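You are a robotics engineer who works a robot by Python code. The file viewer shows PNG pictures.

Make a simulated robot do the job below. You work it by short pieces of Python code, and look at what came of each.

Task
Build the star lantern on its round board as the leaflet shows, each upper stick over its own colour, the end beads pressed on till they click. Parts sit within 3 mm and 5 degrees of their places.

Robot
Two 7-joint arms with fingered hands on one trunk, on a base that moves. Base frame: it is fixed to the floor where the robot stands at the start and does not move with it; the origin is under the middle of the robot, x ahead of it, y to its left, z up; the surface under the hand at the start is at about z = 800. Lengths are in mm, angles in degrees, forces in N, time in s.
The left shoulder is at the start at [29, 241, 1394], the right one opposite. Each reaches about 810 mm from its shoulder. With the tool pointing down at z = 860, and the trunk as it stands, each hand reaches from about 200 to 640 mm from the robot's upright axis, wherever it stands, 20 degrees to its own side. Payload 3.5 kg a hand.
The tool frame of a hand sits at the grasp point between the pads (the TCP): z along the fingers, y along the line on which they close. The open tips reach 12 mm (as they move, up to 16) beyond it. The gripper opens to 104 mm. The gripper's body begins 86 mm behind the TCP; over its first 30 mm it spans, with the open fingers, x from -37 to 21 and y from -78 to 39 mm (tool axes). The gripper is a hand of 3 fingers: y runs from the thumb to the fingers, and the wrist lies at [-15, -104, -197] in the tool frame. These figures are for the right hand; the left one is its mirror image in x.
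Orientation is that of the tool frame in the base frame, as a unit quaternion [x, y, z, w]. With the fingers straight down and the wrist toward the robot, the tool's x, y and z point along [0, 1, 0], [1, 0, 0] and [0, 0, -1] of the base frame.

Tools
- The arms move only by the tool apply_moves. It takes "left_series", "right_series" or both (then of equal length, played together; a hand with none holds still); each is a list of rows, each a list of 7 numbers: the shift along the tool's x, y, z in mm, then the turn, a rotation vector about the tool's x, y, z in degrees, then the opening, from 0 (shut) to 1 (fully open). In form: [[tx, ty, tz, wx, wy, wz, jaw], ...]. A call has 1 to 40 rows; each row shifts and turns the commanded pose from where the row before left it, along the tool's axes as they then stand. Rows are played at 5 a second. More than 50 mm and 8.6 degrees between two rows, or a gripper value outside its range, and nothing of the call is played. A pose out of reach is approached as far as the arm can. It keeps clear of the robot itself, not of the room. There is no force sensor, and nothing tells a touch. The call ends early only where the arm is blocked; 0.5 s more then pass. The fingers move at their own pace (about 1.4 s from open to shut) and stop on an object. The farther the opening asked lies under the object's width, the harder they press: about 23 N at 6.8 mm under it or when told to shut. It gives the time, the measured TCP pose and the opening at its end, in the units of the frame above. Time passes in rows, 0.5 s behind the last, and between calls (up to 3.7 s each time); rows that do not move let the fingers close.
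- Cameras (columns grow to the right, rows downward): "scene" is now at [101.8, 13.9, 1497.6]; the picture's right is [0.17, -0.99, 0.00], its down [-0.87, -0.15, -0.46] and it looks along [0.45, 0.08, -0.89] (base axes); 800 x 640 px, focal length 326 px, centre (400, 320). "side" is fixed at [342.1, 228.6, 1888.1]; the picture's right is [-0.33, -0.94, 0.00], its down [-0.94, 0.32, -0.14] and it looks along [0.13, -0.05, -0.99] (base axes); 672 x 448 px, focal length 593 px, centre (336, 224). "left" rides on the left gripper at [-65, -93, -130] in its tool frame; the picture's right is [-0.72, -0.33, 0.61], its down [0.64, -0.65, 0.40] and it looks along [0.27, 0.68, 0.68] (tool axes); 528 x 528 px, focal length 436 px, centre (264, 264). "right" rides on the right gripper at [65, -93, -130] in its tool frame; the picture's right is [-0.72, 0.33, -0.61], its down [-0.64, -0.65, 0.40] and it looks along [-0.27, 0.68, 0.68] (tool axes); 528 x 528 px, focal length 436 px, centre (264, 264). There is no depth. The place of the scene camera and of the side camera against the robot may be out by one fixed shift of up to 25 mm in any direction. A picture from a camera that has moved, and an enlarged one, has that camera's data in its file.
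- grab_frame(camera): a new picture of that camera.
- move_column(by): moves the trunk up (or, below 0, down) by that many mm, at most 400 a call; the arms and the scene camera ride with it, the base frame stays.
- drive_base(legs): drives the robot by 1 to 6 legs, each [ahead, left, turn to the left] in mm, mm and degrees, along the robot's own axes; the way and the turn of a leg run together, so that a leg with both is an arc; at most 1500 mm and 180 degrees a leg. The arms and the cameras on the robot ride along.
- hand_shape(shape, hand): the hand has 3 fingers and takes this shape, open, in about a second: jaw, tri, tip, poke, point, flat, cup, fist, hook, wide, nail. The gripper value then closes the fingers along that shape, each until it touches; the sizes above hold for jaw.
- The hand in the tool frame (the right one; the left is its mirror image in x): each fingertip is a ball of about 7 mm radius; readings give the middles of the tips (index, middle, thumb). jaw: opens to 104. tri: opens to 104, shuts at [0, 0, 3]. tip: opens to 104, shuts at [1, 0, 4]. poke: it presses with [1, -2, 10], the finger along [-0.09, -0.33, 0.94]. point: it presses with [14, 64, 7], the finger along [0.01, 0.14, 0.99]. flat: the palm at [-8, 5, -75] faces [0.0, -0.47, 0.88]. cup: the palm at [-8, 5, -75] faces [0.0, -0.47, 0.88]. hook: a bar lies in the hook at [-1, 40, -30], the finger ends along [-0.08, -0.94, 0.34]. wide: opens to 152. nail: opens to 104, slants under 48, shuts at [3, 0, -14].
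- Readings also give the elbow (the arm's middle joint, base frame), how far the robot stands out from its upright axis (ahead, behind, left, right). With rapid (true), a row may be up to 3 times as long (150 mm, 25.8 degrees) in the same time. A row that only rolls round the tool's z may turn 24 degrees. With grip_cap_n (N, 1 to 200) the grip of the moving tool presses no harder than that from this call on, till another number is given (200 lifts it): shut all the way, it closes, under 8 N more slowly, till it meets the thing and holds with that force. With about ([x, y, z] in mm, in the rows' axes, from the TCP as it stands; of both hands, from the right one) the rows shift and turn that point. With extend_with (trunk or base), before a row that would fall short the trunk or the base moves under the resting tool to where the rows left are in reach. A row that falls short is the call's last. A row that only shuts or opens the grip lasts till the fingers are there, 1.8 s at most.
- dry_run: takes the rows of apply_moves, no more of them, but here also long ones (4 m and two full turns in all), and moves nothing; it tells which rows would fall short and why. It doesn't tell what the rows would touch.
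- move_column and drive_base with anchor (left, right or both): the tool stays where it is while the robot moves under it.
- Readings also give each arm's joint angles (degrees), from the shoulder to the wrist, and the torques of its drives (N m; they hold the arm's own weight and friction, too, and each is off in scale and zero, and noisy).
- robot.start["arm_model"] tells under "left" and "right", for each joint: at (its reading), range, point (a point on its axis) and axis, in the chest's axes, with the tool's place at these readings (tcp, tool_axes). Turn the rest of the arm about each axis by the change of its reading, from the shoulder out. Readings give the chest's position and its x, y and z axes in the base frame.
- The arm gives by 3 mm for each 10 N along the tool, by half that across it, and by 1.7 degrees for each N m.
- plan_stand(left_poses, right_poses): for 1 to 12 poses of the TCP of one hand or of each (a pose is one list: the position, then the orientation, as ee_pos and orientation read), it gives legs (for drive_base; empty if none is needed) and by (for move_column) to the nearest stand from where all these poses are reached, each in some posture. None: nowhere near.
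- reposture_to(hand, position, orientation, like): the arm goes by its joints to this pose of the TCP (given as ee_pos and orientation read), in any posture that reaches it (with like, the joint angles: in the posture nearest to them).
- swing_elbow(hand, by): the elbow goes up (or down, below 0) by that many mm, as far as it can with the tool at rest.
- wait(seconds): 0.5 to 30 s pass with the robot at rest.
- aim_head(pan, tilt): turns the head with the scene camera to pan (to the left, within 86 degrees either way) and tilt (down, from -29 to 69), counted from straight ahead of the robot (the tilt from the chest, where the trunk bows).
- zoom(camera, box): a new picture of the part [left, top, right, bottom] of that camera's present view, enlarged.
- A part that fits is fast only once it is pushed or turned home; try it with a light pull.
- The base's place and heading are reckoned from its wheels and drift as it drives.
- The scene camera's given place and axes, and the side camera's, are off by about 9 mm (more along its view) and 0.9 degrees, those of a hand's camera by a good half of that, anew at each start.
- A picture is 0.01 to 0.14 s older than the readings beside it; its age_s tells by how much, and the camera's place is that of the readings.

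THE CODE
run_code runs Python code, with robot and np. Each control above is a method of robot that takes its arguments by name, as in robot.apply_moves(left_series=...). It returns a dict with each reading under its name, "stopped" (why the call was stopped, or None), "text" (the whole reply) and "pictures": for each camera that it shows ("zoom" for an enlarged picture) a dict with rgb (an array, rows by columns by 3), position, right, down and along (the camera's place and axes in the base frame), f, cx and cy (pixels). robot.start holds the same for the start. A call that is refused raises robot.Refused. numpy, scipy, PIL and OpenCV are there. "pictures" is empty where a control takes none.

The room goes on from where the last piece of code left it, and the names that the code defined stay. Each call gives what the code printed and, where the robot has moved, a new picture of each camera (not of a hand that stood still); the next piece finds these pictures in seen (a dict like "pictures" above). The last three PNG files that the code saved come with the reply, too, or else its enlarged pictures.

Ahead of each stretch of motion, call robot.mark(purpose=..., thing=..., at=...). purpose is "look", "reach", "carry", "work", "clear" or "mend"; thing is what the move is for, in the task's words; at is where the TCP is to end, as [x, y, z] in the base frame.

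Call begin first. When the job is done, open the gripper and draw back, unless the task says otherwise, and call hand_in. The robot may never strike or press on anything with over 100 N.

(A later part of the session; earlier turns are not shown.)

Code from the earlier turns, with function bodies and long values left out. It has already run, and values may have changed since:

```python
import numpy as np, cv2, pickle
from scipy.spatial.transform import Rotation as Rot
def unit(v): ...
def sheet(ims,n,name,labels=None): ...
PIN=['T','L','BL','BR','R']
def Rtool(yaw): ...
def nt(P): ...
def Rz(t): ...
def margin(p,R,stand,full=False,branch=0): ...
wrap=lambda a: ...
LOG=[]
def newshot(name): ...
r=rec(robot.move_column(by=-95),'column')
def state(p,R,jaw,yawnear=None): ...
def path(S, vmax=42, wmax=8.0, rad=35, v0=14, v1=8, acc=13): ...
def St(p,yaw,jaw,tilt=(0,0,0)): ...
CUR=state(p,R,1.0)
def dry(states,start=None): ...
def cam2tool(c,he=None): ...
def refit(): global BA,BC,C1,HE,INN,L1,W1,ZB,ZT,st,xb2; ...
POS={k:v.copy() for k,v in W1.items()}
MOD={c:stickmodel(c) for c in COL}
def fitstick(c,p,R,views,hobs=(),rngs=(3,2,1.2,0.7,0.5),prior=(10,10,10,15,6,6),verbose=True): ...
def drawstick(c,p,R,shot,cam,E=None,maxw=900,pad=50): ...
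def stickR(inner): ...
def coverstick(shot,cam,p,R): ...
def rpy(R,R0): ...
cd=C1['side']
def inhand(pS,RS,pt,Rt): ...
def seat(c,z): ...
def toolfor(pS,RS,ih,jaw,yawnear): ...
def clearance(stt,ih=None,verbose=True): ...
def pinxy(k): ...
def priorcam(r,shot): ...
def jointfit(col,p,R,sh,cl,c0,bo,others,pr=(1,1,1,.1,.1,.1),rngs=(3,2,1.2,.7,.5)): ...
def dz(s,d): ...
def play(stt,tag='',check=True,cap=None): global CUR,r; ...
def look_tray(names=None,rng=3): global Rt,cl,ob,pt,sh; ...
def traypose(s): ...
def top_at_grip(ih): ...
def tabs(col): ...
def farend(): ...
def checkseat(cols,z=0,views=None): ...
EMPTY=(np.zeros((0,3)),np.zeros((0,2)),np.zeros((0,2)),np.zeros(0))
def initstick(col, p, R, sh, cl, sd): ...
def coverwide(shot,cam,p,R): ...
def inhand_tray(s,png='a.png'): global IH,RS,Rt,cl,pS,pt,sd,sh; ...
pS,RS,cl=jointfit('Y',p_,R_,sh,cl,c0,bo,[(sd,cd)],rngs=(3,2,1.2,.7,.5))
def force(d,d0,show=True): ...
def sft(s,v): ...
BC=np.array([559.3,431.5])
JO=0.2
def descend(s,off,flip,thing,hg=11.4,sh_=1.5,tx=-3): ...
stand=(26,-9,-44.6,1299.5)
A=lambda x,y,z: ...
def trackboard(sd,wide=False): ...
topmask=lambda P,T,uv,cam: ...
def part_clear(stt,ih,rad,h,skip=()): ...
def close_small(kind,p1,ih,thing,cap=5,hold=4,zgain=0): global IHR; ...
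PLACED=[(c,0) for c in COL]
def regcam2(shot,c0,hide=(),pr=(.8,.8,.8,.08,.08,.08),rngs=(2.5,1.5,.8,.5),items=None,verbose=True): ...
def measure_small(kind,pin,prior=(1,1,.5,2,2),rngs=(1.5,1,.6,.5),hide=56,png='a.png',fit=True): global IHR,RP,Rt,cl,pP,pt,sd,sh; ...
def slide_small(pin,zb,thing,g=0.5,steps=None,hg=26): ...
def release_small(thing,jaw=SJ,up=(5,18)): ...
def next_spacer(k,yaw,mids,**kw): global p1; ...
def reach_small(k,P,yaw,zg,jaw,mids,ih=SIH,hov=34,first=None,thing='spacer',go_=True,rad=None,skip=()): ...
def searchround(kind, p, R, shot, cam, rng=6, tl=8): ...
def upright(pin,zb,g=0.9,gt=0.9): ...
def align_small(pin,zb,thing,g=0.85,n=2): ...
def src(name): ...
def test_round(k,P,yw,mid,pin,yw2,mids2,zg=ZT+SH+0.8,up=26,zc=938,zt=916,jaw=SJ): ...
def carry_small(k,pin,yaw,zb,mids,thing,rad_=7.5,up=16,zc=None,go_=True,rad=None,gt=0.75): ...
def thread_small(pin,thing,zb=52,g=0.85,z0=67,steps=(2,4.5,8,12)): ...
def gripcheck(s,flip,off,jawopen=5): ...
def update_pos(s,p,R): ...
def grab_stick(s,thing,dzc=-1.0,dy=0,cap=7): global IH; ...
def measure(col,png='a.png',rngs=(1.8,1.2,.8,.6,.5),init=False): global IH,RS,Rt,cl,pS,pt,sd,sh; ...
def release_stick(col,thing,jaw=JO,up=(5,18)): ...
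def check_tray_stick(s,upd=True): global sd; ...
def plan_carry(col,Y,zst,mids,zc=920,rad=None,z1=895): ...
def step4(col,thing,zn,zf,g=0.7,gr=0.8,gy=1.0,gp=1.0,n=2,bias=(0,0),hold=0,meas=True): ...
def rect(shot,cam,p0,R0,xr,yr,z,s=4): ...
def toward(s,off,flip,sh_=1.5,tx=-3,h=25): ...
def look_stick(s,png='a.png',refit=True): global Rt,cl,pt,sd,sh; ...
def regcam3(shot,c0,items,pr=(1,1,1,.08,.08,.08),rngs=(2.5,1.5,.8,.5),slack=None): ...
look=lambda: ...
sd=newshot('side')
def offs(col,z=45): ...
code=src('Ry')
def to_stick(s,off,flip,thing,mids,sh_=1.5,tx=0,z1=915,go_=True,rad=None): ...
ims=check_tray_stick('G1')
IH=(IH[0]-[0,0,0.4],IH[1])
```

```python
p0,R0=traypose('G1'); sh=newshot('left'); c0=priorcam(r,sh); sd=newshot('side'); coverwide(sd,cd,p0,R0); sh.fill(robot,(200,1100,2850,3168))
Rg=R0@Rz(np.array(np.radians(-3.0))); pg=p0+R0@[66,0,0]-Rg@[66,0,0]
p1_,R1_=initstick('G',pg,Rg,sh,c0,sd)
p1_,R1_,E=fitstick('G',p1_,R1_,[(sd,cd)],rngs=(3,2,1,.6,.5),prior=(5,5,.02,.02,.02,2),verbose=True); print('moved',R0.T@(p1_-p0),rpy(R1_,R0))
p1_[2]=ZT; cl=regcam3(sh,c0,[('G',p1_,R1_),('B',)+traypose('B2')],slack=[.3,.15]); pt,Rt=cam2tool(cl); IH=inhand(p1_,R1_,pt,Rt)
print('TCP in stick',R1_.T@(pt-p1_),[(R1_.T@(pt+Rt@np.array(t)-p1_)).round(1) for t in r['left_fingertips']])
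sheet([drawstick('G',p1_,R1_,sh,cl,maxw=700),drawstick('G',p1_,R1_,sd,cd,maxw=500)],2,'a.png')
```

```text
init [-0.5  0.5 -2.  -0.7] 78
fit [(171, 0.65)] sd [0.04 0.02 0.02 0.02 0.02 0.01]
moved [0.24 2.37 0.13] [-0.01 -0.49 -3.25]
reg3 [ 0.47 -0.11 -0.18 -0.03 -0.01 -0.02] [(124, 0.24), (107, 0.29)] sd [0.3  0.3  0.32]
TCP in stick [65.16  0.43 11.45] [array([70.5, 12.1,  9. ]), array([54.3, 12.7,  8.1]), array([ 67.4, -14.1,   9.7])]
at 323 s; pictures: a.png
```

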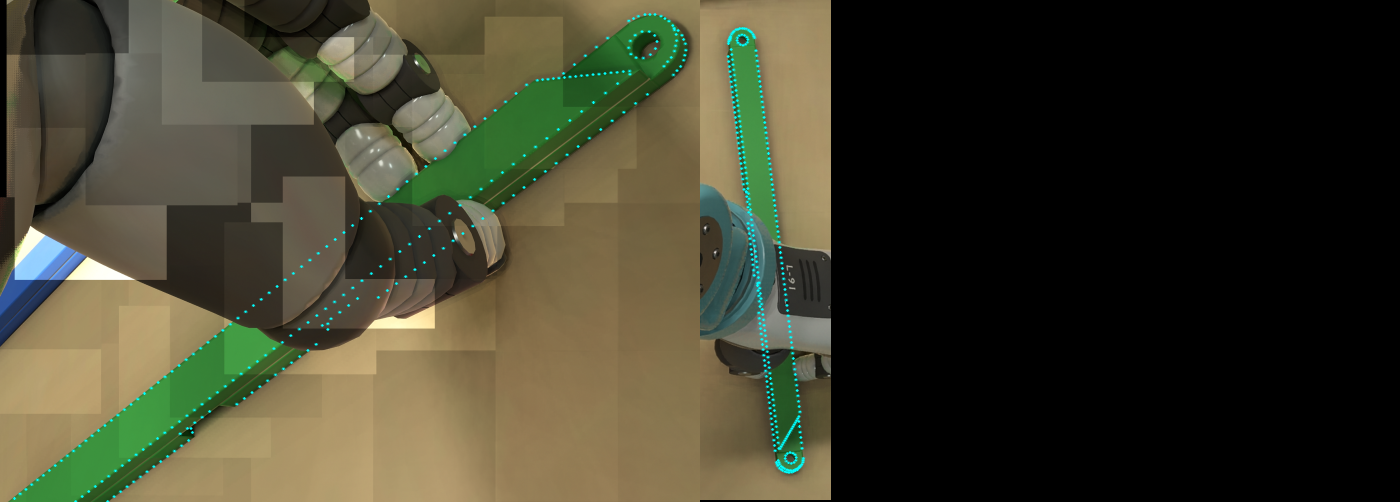

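```python
robot.mark(purpose="carry",thing='upper green stick',at=[*CUR[:2],858]); h=858-CUR[2]
play([dz(CUR,d) for d in (1.2,1.8,2.6,6,14,25,35)]+[dz(CUR,h)],'lift',check=False,cap=9)
for e in 'fn': POS.pop('G1'+e,None)
DYAW=0
IH=(np.array([65.3,-2.0,14.5]),IH[1]@Rot.from_rotvec([0,-2,3.2],degrees=True).as_matrix())
inhand_tray('G1'); print(IH[0],rpy(RS,stickR(0)))
tg=toolfor(*seat('G',ZB+71),IH,0,-53); print(nt(CUR[:3]),nt(tg[:3]),tg, tabs('G'), farend())
```

```text
lift (8) t 325.0 stop None w 14.2 J [6, 42, -10, 97, 71, -66, -53] elb [386, 248, 1072] chz 1299.0 
   tips [[-6.7, 10.7, 3.4], [10.7, 12.5, 2.7], [-1.3, -12.8, 2.5]] tq [5.02, 5.48, 4.54, 3.47, 0.6, 0.42]
   cmd [ 520.52  -69.31  858.   -103.23   -0.16    0.03    0.      0.  ] err [-0.22 -2.59 -0.1 ] [-0.16  0.24 -0.02]
init [ 0.5   3.75 -2.    0.  ] 73
joint [(99, 0.2), (153, 0.3), (0, None), (4, 0.23), (4, 0.59), (4, 2.18)] [(0, 1), (1, -1), (1, 1)] cam [ 0.16  0.83  0.45 -0.06  0.03 -0.11] sd [0.26 0.21 0.74 0.61 0.13 0.04]
in hand moved [-1.07  3.87  0.79] [ 0.68  0.29 -3.54] top at grip [-0.09 -0.4   2.38]
[64.23  1.87 15.29] [  -1.53   -2.47 -105.04]
[521.09  64.9  858.  ] [360.66 527.34 898.23] [482.55 418.71 898.23 -51.34   0.57   2.6    0.01   0.  ] {-1: array([-118.88,    0.  ,    5.  ]), 1: array([118.88,   0.  ,   0.  ])} -1
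at 325 s; pictures: scene, left, side, a.png
```

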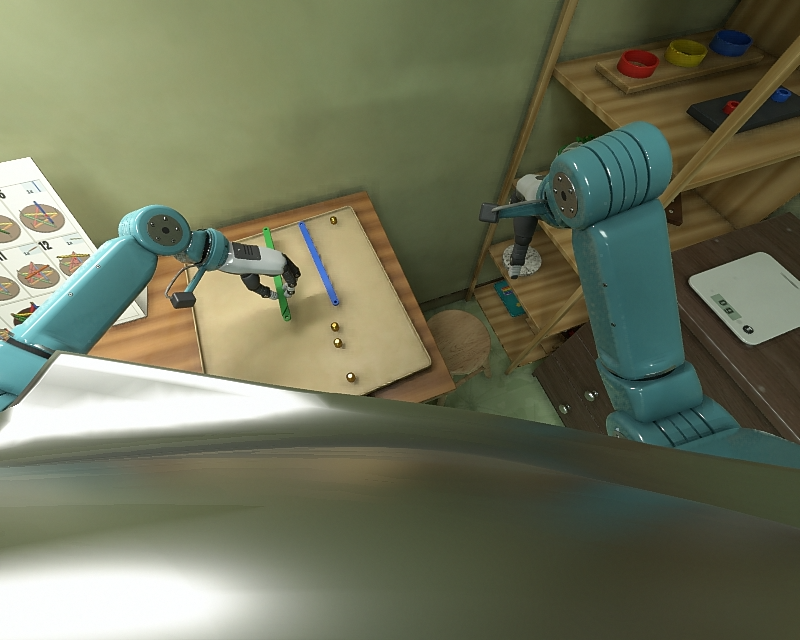

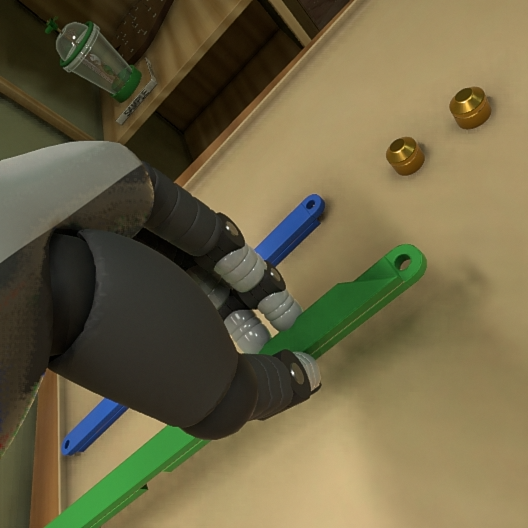

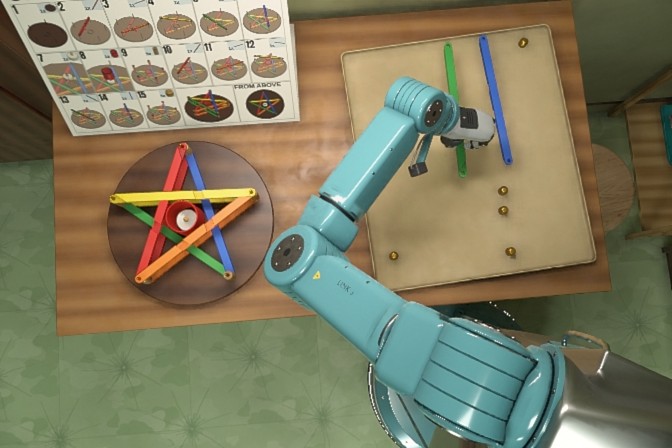

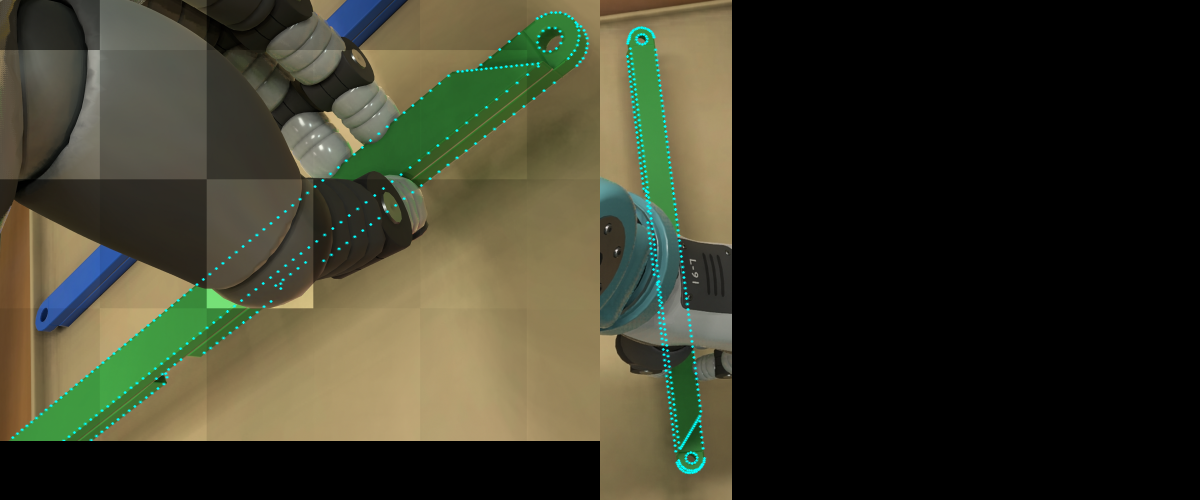

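```python
for mids,z1 in (([(450,200,-85,922),(400,400,-62)],0),([(480,200,-85,922),(440,400,-62)],0),([(500,200,-90,915),(450,420,-62)],0)):
    stt=plan_carry('G',-53,ZB+72.5,mids,zc=924,z1=z1)
    if 'every row' in dry(stt): break
else: raise RuntimeError
b=clearance(stt,IH); assert min(b.values())>3
robot.mark(purpose="carry",thing='upper green stick',at=list(stt[-1][:3])); play(stt,'carryG1'); measure('G')
```

```text
clear {'T': 36, 'L': 4, 'BR': 4, 'R': 29, 'shade': 12}
15 [482.55 418.71 899.73 -51.34   0.57   2.6    0.01   0.  ] every row is in reach

clear {'T': 36, 'L': 4, 'BR': 4, 'R': 29, 'shade': 12}
carryG1 (15) t 328.5 stop None w 0.1 J [-49, 22, 72, 85, 92, -74, -79] elb [172, 380, 1128] chz 1299.5 
   tips [[-5.7, 5.2, 3.9], [10.8, 4.5, 2.5], [-0.2, -5.0, 3.3]] tq [-5.61, 4.52, 5.59, 2.78, 0.52, 0.3]
   cmd [482.55 418.71 899.73 -51.34   0.57   2.6    0.01   0.  ] err [-0.25 -1.81 -2.93] [-0.24 -0.06 -0.26]
Traceback (most recent call last):
  File "code251", line 6, in <module>
    robot.mark(purpose="carry",thing='upper green stick',at=list(stt[-1][:3])); play(stt,'carryG1'); measure('G')
                                                                                                     ~~~~~~~^^^^^
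  File "code211", line 3, in measure
    if abs(r['left_fingertips'][2][1])<9: raise RuntimeError('hand is empty')
                                          ^^^^^^^^^^^^^^^^^^^^^^^^^^^^^^^^^^^
RuntimeError: hand is empty
at 328 s; pictures: scene, left, side
```

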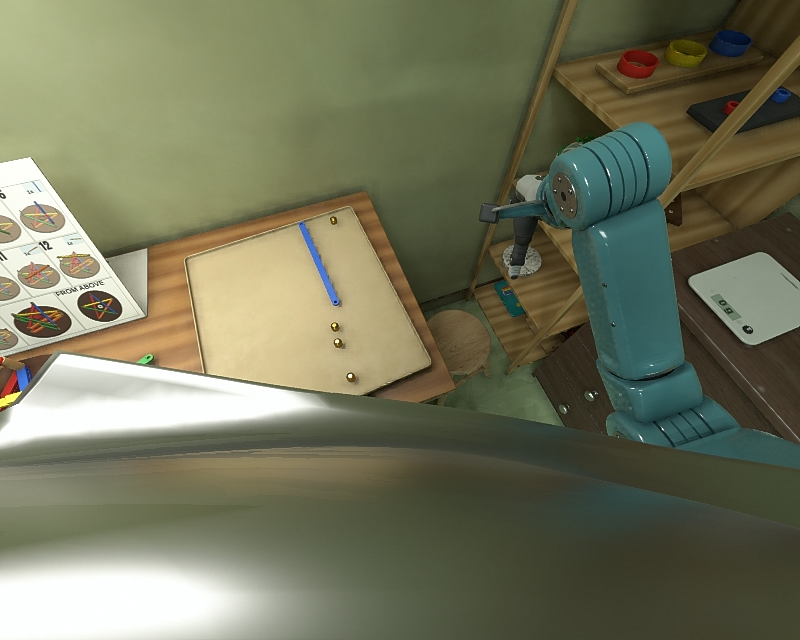

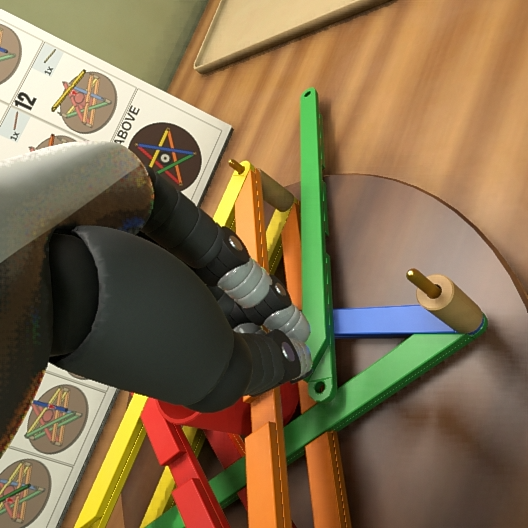

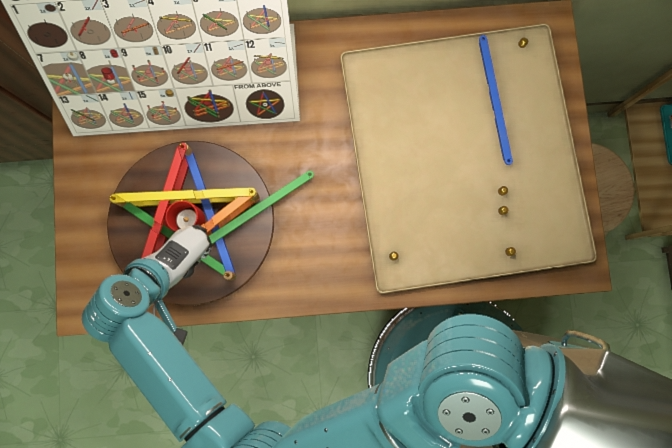

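```python
sd=newshot('side'); trackboard(sd); sh=newshot('left'); c0=priorcam(r,sh); sh.fill(robot,(1300,300,2700,2700))
cl,bo=regcam2(sh,c0); pt,Rt=cam2tool(cl); print('tool-cmd',pt-CUR[:3])
sd.fill(robot,(190*6,155*6,330*6,255*6))
sheet([sd.crop((260*6,207*6),400,1.0),sh.crop((1950,1500),1100,800/2200)],2,'a.png')
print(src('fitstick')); print(MOD['G']['holes'])
```

```text
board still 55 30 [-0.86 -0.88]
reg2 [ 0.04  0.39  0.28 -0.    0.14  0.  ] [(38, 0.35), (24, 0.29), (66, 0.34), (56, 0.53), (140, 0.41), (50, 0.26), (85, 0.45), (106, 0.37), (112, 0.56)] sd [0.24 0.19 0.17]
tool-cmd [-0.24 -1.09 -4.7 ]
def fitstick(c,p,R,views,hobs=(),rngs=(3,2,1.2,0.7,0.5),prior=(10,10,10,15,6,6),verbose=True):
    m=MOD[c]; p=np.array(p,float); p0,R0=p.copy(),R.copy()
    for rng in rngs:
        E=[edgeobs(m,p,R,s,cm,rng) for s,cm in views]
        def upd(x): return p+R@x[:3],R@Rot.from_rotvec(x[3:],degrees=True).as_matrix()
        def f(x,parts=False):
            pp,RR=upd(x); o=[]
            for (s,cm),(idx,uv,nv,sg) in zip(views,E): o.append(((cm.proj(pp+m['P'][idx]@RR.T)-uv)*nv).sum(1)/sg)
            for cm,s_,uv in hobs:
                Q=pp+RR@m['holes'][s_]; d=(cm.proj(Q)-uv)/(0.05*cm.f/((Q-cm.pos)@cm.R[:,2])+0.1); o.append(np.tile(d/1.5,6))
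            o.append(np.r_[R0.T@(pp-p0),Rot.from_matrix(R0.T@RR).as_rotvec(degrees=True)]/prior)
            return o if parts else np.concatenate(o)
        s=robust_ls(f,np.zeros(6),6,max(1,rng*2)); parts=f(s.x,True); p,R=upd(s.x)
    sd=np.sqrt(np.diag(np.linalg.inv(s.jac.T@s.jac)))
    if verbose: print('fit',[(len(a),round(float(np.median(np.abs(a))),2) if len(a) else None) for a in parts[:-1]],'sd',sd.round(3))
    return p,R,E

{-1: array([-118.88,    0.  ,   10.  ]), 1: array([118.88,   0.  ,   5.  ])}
at 328 s; pictures: a.png
```

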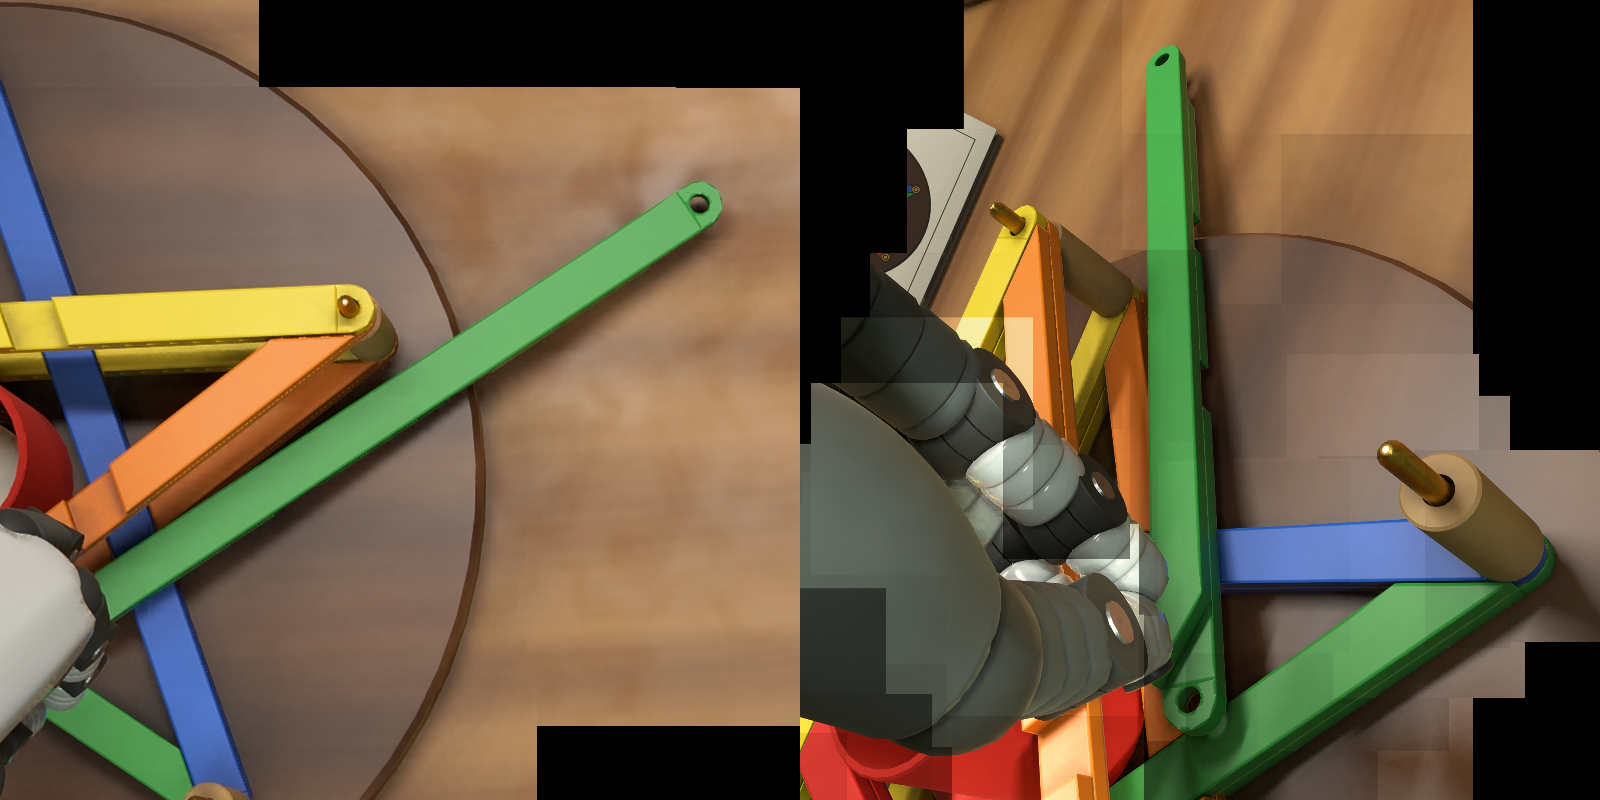

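```python
def ray(c,uv):
    d=c.R@np.array([(uv[0]-c.cx)/c.f,(uv[1]-c.cy)/c.f,1.]) if hasattr(c,'cx') else None
    return c.pos,unit(d)
print([a for a in dir(cl) if not a.startswith('_')])
from scipy.optimize import least_squares
F=least_squares(lambda P:np.r_[cd.proj(P)-[1859,1046],cl.proj(P)-[1843,562]],[560,200,815.]); print(F.x,F.fun)
N=least_squares(lambda P:np.r_[cl.proj(P)-[1920,2322],5*(np.linalg.norm(P-F.x)-237.8)],[490,420,835.]); print(N.x,N.fun,N.x[2]-ZB)
xa=unit(N.x-F.x); ya=unit(np.cross([0,0,1.],xa)); Rg=np.stack([xa,ya,np.cross(xa,ya)],1); Rg=Rg@Rot.from_rotvec([0,-1.2,0],degrees=True).as_matrix(); pg=F.x-Rg@MOD['G']['holes'][-1]
coverstick(sh,cl,pg,Rg); coverstick(sd,cd,pg,Rg)
pg,Rg,E=fitstick('G',pg,Rg,[(sh,cl),(sd,cd)],rngs=(3,2,1.2,.7,.5)); print(pg,rpy(Rg,stickR(0)))
for x in (-119,-95,-66,-28,0,28,50,66,90,119): P=pg+Rg@[x,0,0]; print(x,P.round(1),'z over board %.1f'%(P[2]-ZB),'r %.0f'%np.linalg.norm(P[:2]-BC))
sheet([drawstick('G',pg,Rg,sh,cl,maxw=700),drawstick('G',pg,Rg,sd,cd,maxw=700)],2,'a.png')
```

```text
['R', 'atz', 'c', 'f', 'moved', 'name', 'pos', 'proj', 'ray']
[565.84 195.92 816.2 ] [-0.07 -0.05  0.03 -0.02]
[502.79 424.35 835.96] [-0.  0.  0.] 21.105928955573972
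fit [(207, 0.98), (230, 0.95)] sd [0.05 0.03 0.05 0.2  0.03 0.01]
[535.59 310.92 817.64] [  -9.38    6.68 -164.62]
-119 [566.8 196.7 805.6] z over board -9.2 r 230
-95 [560.5 219.8 808. ] z over board -6.8 r 207
-66 [552.9 247.6 811. ] z over board -3.9 r 179
-28 [542.9 284.1 814.8] z over board -0.0 r 144
0 [535.6 310.9 817.6] z over board 2.8 r 118
28 [528.2 337.8 820.5] z over board 5.6 r 94
50 [522.5 358.9 822.7] z over board 7.8 r 76
66 [518.3 374.3 824.3] z over board 9.4 r 66
90 [512.  397.3 826.7] z over board 11.9 r 54
119 [504.4 425.1 829.7] z over board 14.8 r 53
at 328 s; pictures: a.png
```

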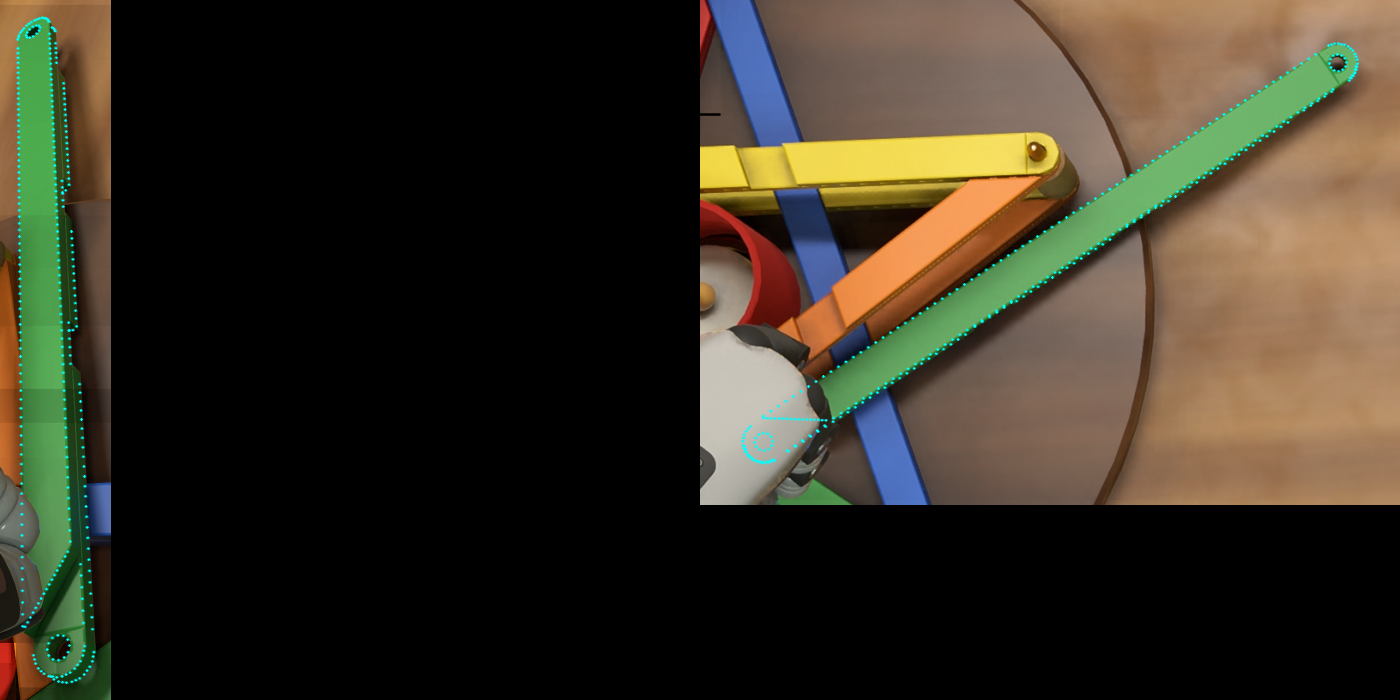

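```python
hobs=[(cd,-1,np.array([1859,1046.])),(cl,-1,np.array([1843,562.])),(cl,1,np.array([1920,2322.]))]
best=[]
for roll in (-8,-4,0,4,8):
    R_=np.stack([xa,ya,np.cross(xa,ya)],1)@Rot.from_rotvec([roll,0,0],degrees=True).as_matrix()@Rot.from_rotvec([0,-1.2,0],degrees=True).as_matrix(); p_=F.x-R_@MOD['G']['holes'][-1]
    p_,R_,E=fitstick('G',p_,R_,[(sh,cl),(sd,cd)],hobs=hobs,rngs=(1.5,1,.7,.5)); print(roll,p_.round(1),'roll %.1f pitch %.1f'%(np.degrees(np.arcsin(R_[2,1])),np.degrees(np.arcsin(R_[2,0]))),'near z',(p_+R_@[119,0,0])[2]-ZB); best.append((p_,R_))
pg,Rg=best[2]
sheet([drawstick('G',*best[i],sh,cl,maxw=900) for i in (0,2,4)],3,'a.png')
```

```text
fit [(208, 0.93), (230, 1.12), (12, 1.7), (12, 2.15), (12, 2.47)] sd [0.04 0.03 0.05 0.2  0.02 0.01]
-8 [535.5 310.9 817.7] roll -5.0 pitch 5.8 near z 14.888551454986555
fit [(209, 0.92), (230, 1.21), (12, 1.68), (12, 2.15), (12, 2.37)] sd [0.04 0.03 0.05 0.2  0.02 0.01]
-4 [535.5 310.9 817.7] roll -5.0 pitch 5.8 near z 14.928573619431972
fit [(212, 0.95), (230, 1.16), (12, 1.64), (12, 2.16), (12, 2.46)] sd [0.04 0.03 0.05 0.2  0.02 0.01]
0 [535.5 310.9 817.7] roll -5.0 pitch 5.8 near z 14.929651161614629
fit [(214, 0.89), (230, 1.19), (12, 1.51), (12, 2.13), (12, 2.43)] sd [0.04 0.03 0.05 0.21 0.03 0.01]
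4 [535.4 310.9 817.8] roll -4.8 pitch 5.8 near z 14.999219054223886
fit [(214, 0.89), (230, 1.19), (12, 1.5), (12, 2.13), (12, 2.43)] sd [0.04 0.03 0.05 0.21 0.03 0.01]
8 [535.4 310.9 817.8] roll -4.7 pitch 5.8 near z 15.000386580797112
at 328 s; pictures: a.png
```

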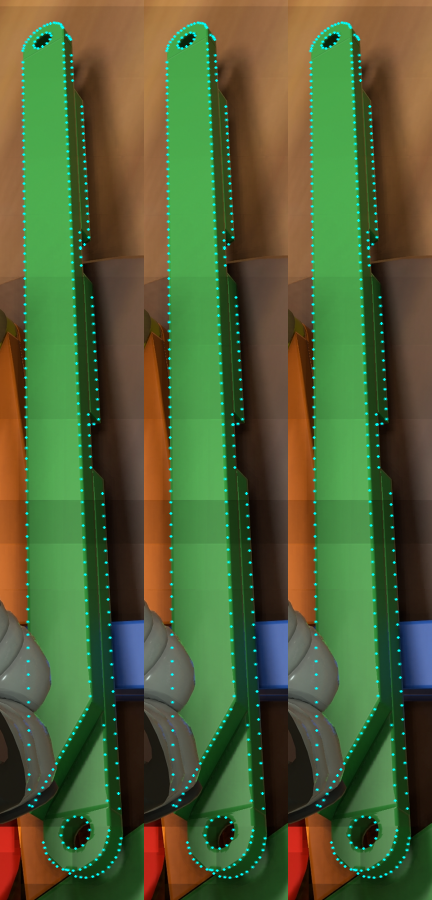

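```python
FL=np.diag([1,-1,-1.])
Rg_l=Rg@Rot.from_rotvec([3.0,0,0],degrees=True).as_matrix()   # take out part of the roll
Rtl=Rg_l@FL; pgr=pg+Rg@[-57,0,0]+Rg_l@[0,0,10.3]
gs=state(pgr,Rtl,0.27,15); print(gs, 'tips above table',pgr[2]-13-(ZB-12))
ihp=inhand(pg,Rg_l,pgr,Rtl); tgp=toolfor(*seat('G',ZB+72),ihp,0,127); print(tgp)
hov=dz(gs,17); ab=dz(gs,75)
S=[CUR,St([*CUR[:2],918],CUR[3],0.1),St([520,300,925],-15,0.27),ab,hov]
stt=path(S,rad=[14,60,30],v0=12,v1=6,acc=12); b=clearance(stt); print(len(stt),dry(stt))
a=gs.copy(); a[7]=0
s2=path([a,sft(a,[-12,-3,25]),St([540,260,925],15,0),St([560,400,925],85,0),dz(tgp,24),tgp],rad=[10,30,80,20])
print(len(s2),dry(list(stt)+[gs]+list(s2)+[dz(tgp,-27)]))
```

```text
[550.37 255.14 822.21  15.12  -1.99   5.81  -0.1    0.27] tips above table 6.35699158244438
[579.96 491.95 897.16 126.74   0.     0.     0.     0.  ]
clear {'R': 29}
13 every row is in reach

20 every row is in reach
at 328 s; pictures: scene, side
```

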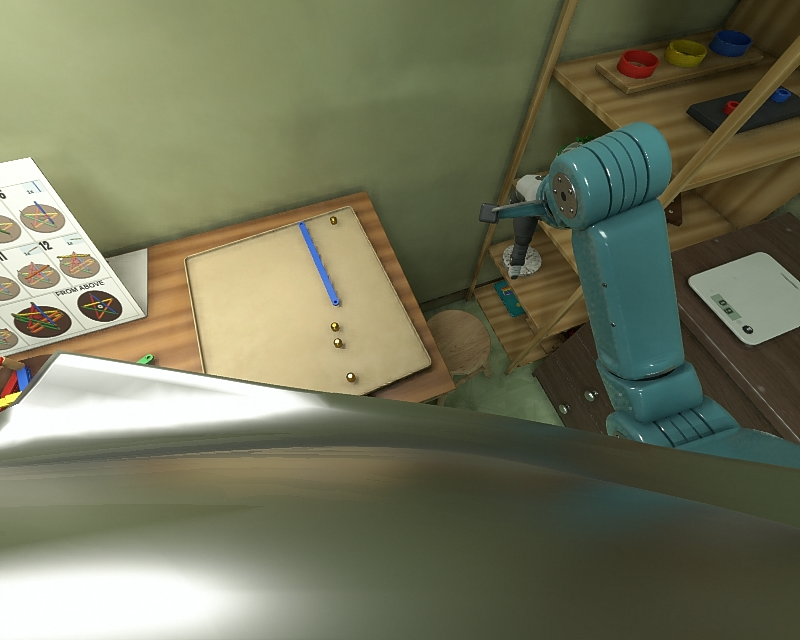

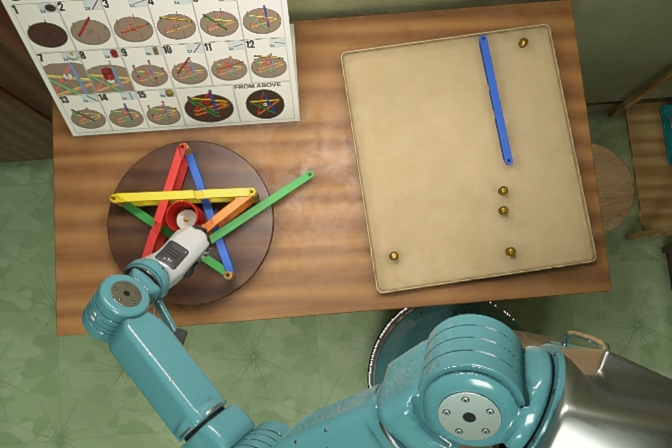

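```python
robot.mark(purpose="mend",thing='upper green stick',at=list(hov[:3])); play(stt,'toG',cap=9)
def see_stick(col,p,R,rngs=(3,2,1.2,.7,.5),png='a.png',extra=()):
    global sh,sd,cl,pS,RS,pt,Rt
    sd=newshot('side'); sh=newshot('left'); c0=priorcam(r,sh)
    c1=regcam3(sh,c0,[(k,)+seat(k,ZB+z) for k,z in PLACED if k!=col]+list(extra),pr=(.8,.8,.8,.08,.08,.08))
    coverstick(sh,c1,p,R); coverstick(sd,cd,p,R)
    pS,RS,cl=jointfit(col,p,R,sh,c1,c1,EMPTY,[(sd,cd)],pr=np.array([.5,.5,.5,.06,.06,.06]),rngs=rngs); pt,Rt=cam2tool(cl)
    print('moved',R.T@(pS-p),rpy(RS,R),'tool-cmd',pt-CUR[:3],'TCP in stick',RS.T@(pt-pS),'tool vs stick',rpy(Rt@FL,RS))
    sheet([drawstick(col,pS,RS,sh,cl,maxw=600),drawstick(col,pS,RS,sd,cd,maxw=600)],2,png)
see_stick('G',pg,Rg)
```

```text
toG (13) t 331.6 stop None w 26.2 J [-32, 14, 37, 115, 2, -62, 40] elb [176, 302, 1053] chz 1299.0 
   tips [[-6.5, 20.6, 4.2], [11.5, 20.5, 3.6], [0.1, -22.3, 2.8]] tq [-1.9, 4.22, 3.3, 4.45, -0.27, 0.74]
   cmd [550.37 255.14 839.21  15.12  -1.99   5.81  -0.1    0.27] err [ 0.43 -0.84 -1.11] [-0.2  -0.38 -0.1 ]
reg3 [ 0.29  0.53  0.54 -0.07  0.08 -0.01] [(13, 0.58), (26, 0.24), (11, 0.34), (24, 0.64), (80, 0.41), (8, 0.57)] sd [0.29 0.38 0.53]
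joint [(122, 0.31), (207, 0.39), (0, None), (4, 2.47), (4, 0.34), (4, 0.82)] [(0, -1), (1, -1), (1, 1)] cam [-0.39  0.35  0.51  0.01 -0.01  0.04] sd [0.1  0.09 0.46 0.41 0.15 0.04]
moved [0.22 0.46 0.89] [ 1.89 -0.03 -0.02] tool-cmd [ 1.44  0.68 -2.82] TCP in stick [-55.49  -3.04  23.43] tool vs stick [1.12 0.39 0.06]
at 332 s; pictures: scene, left, side, a.png
```

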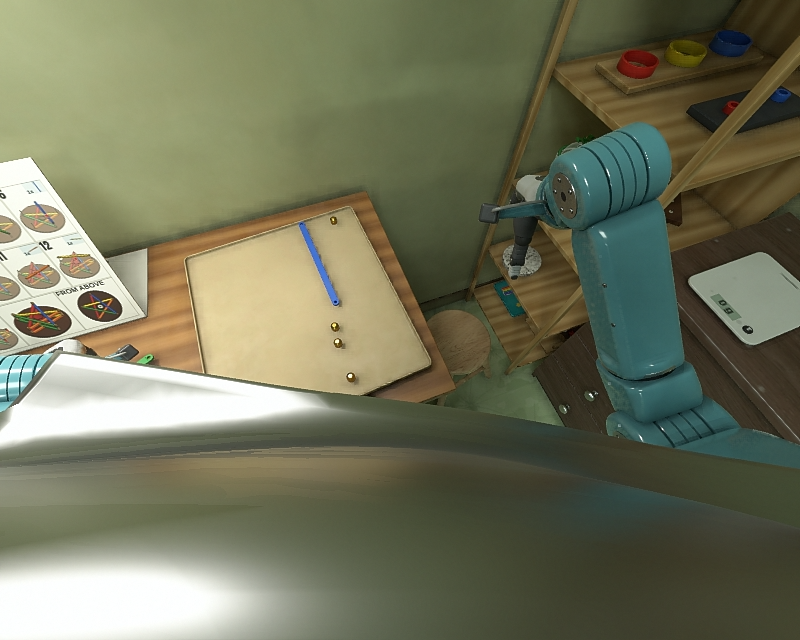

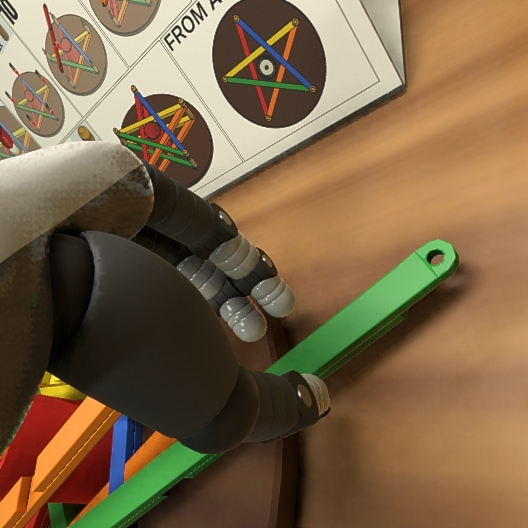

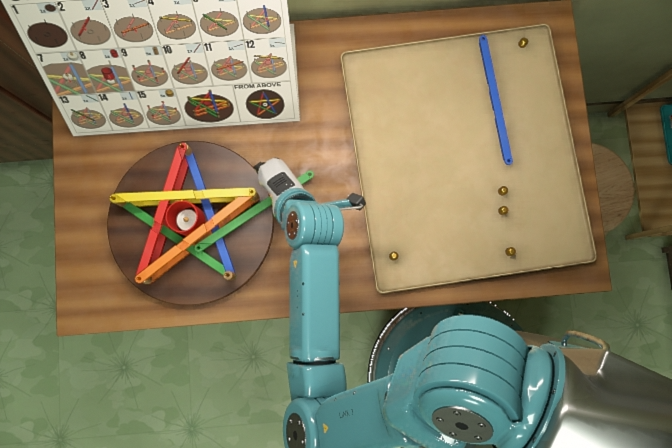

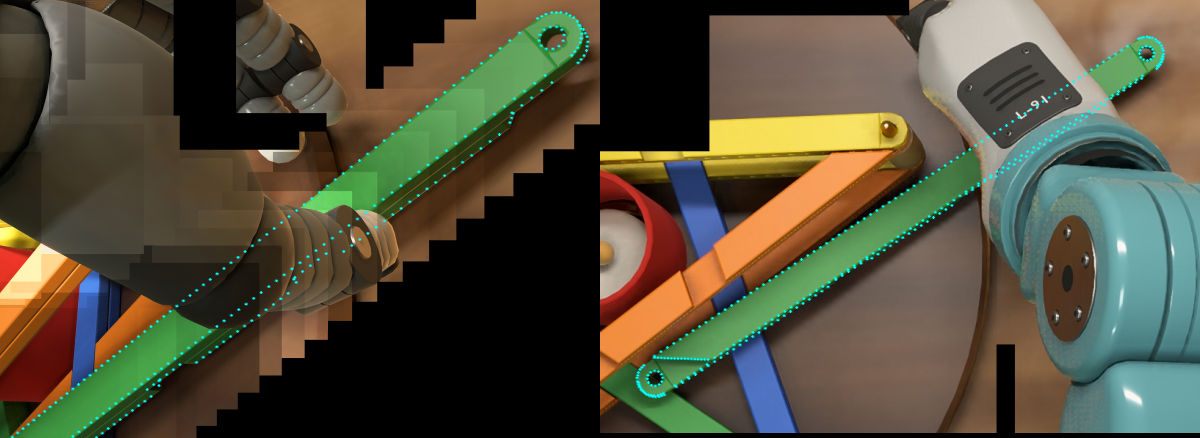

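```python
want=pS+RS@[-57,-0.4,9.6]; dlt=want-pt; dlt[:2]*=0.85; tg=sft(CUR,dlt); h=-dlt[2]
robot.mark(purpose="mend",thing='upper green stick',at=list(tg[:3])); play([dz(tg,h*.65),dz(tg,h*.28),dz(tg,h*.07),tg],'down',check=False); force(LOG[-1],LOG[-2])
see_stick('G',pS,RS,rngs=(2,1.2,.7,.5))
```

```text
down (4) t 332.7 stop None w 26.2 J [-31, 13, 36, 113, 0, -60, 40] elb [174, 296, 1045] chz 1299.0 
   tips [[-6.5, 20.6, 4.2], [11.5, 20.5, 3.6], [0.1, -22.3, 2.8]] tq [-1.16, 3.6, 3.22, 4.09, -0.42, 0.71]
   cmd [548.84 254.65 825.18  15.12  -1.99   5.81  -0.1    0.27] err [ 0.76 -1.75 -2.18] [-0.21 -0.38  0.06]
force on hand [-0.95 -0.48  1.41] sd [1.04 0.47 1.34] res [ 0.79 -0.62 -0.12  0.05 -0.1  -0.04 -0.02]
reg3 [ 0.26 -0.   -0.1  -0.07  0.07 -0.  ] [(11, 0.53), (24, 0.29), (3, 0.11), (27, 0.46), (56, 0.46), (1, 1.63)] sd [0.34 0.39 0.58]
joint [(126, 0.39), (210, 0.43), (0, None), (4, 2.36), (4, 0.3), (4, 0.79)] [(0, -1), (1, -1), (1, 1)] cam [-0.43  0.56  0.31 -0.01 -0.01  0.02] sd [0.1  0.1  0.56 0.42 0.14 0.03]
moved [-0.07 -0.07 -0.28] [-0.34  0.04 -0.01] tool-cmd [ 0.27 -0.92 -2.57] TCP in stick [-58.13   0.85  10.29] tool vs stick [1.43 0.32 0.08]
at 333 s; pictures: scene, left, side, a.png
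```

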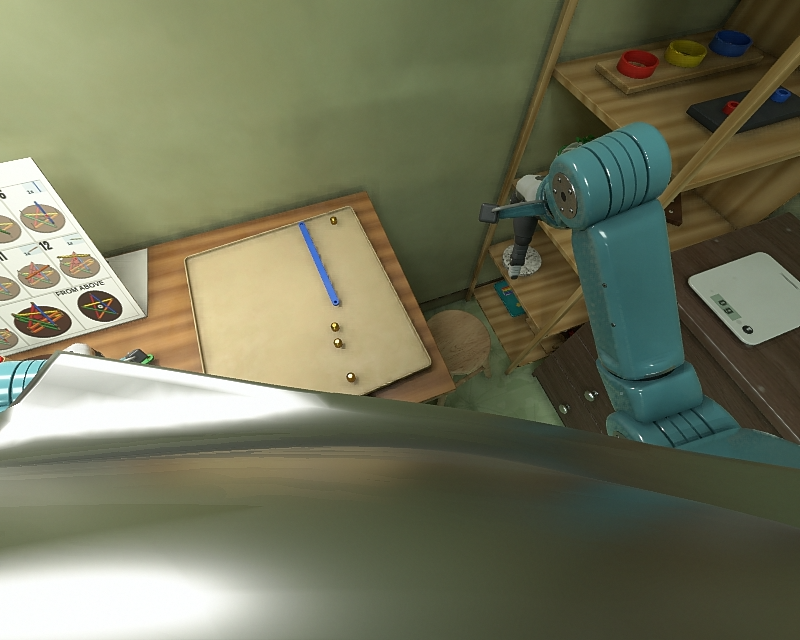

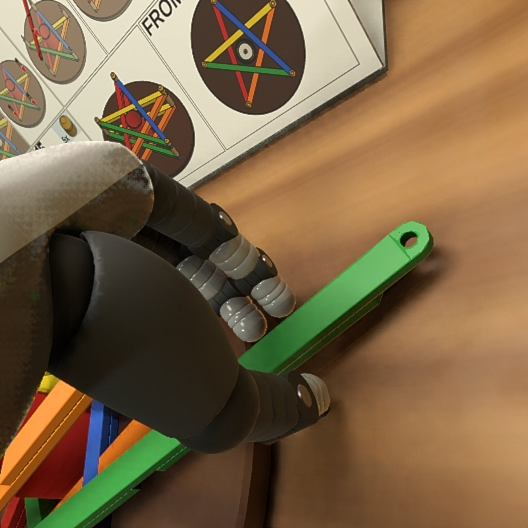

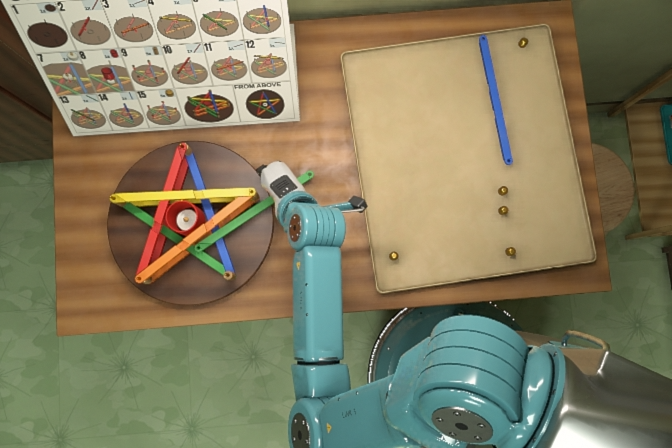

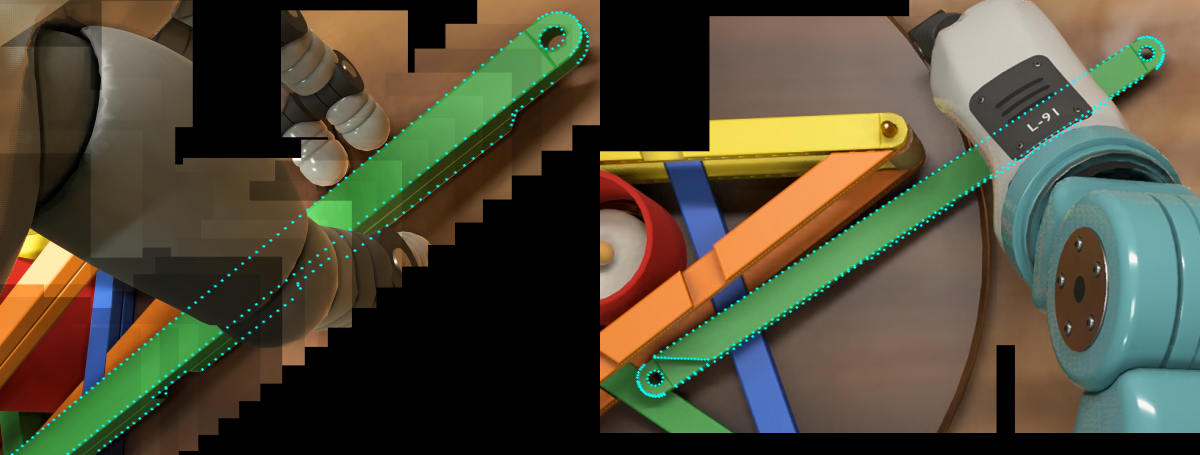

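```python
c=sft(CUR,RS@[0.8,-0.6,-0.7]); m=c.copy(); m[7]=0.22; c[7]=0
robot.mark(purpose="mend",thing='upper green stick',at=list(c[:3])); play([m]+[c]*3,'close',check=False,cap=9); force(LOG[-1],LOG[-2])
Rg=RS@Rz(np.array(np.radians(1.5))); pg=pS+RS@[-57,0,0]-Rg@[-57,0,0]
see_stick('G',pg,Rg,rngs=(4,3,2,1.2,.7,.5)); IH=inhand(pS,RS,pt,Rt); print('top',top_at_grip(IH))
```

```text
close (4) t 334.4 stop None w 11.6 J [-31, 13, 36, 113, 1, -60, 40] elb [173, 292, 1048] chz 1299.0 
   tips [[-5.6, 12.2, 3.7], [10.7, 11.9, 3.0], [0.0, -12.4, 1.9]] tq [-1.58, 3.83, 3.35, 4.26, -0.37, 0.71]
   cmd [549.23 255.65 824.61  15.12  -1.99   5.81  -0.1    0.  ] err [ 0.87 -1.95 -1.11] [-0.21 -0.38  0.06]
force on hand [ 0.65  0.07 -0.88] sd [1.04 0.47 1.34] res [-0.35  0.23  0.08 -0.02  0.05  0.04 -0.01]
reg3 [ 0.37 -0.52 -0.12 -0.02  0.08  0.01] [(1, 1.27), (12, 0.49), (31, 0.24), (3, 1.46), (29, 0.4), (58, 0.38), (1, 0.0)] sd [0.33 0.37 0.56]
joint [(128, 0.64), (209, 0.45), (0, None), (4, 1.21), (4, 0.45), (4, 0.31)] [(0, -1), (1, -1), (1, 1)] cam [-0.64  0.65  0.44 -0.02 -0.02  0.03] sd [0.07 0.11 0.48 0.47 0.14 0.04]
moved [-0.13 -0.78  0.65] [ 1.68 -0.11 -1.03] tool-cmd [ 0.4 -1.2 -1.9] TCP in stick [-57.42   0.2    9.72] tool vs stick [-0.27  0.42 -0.41]
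top [-0.    0.2  -0.27]
at 335 s; pictures: scene, left, side, a.png
```

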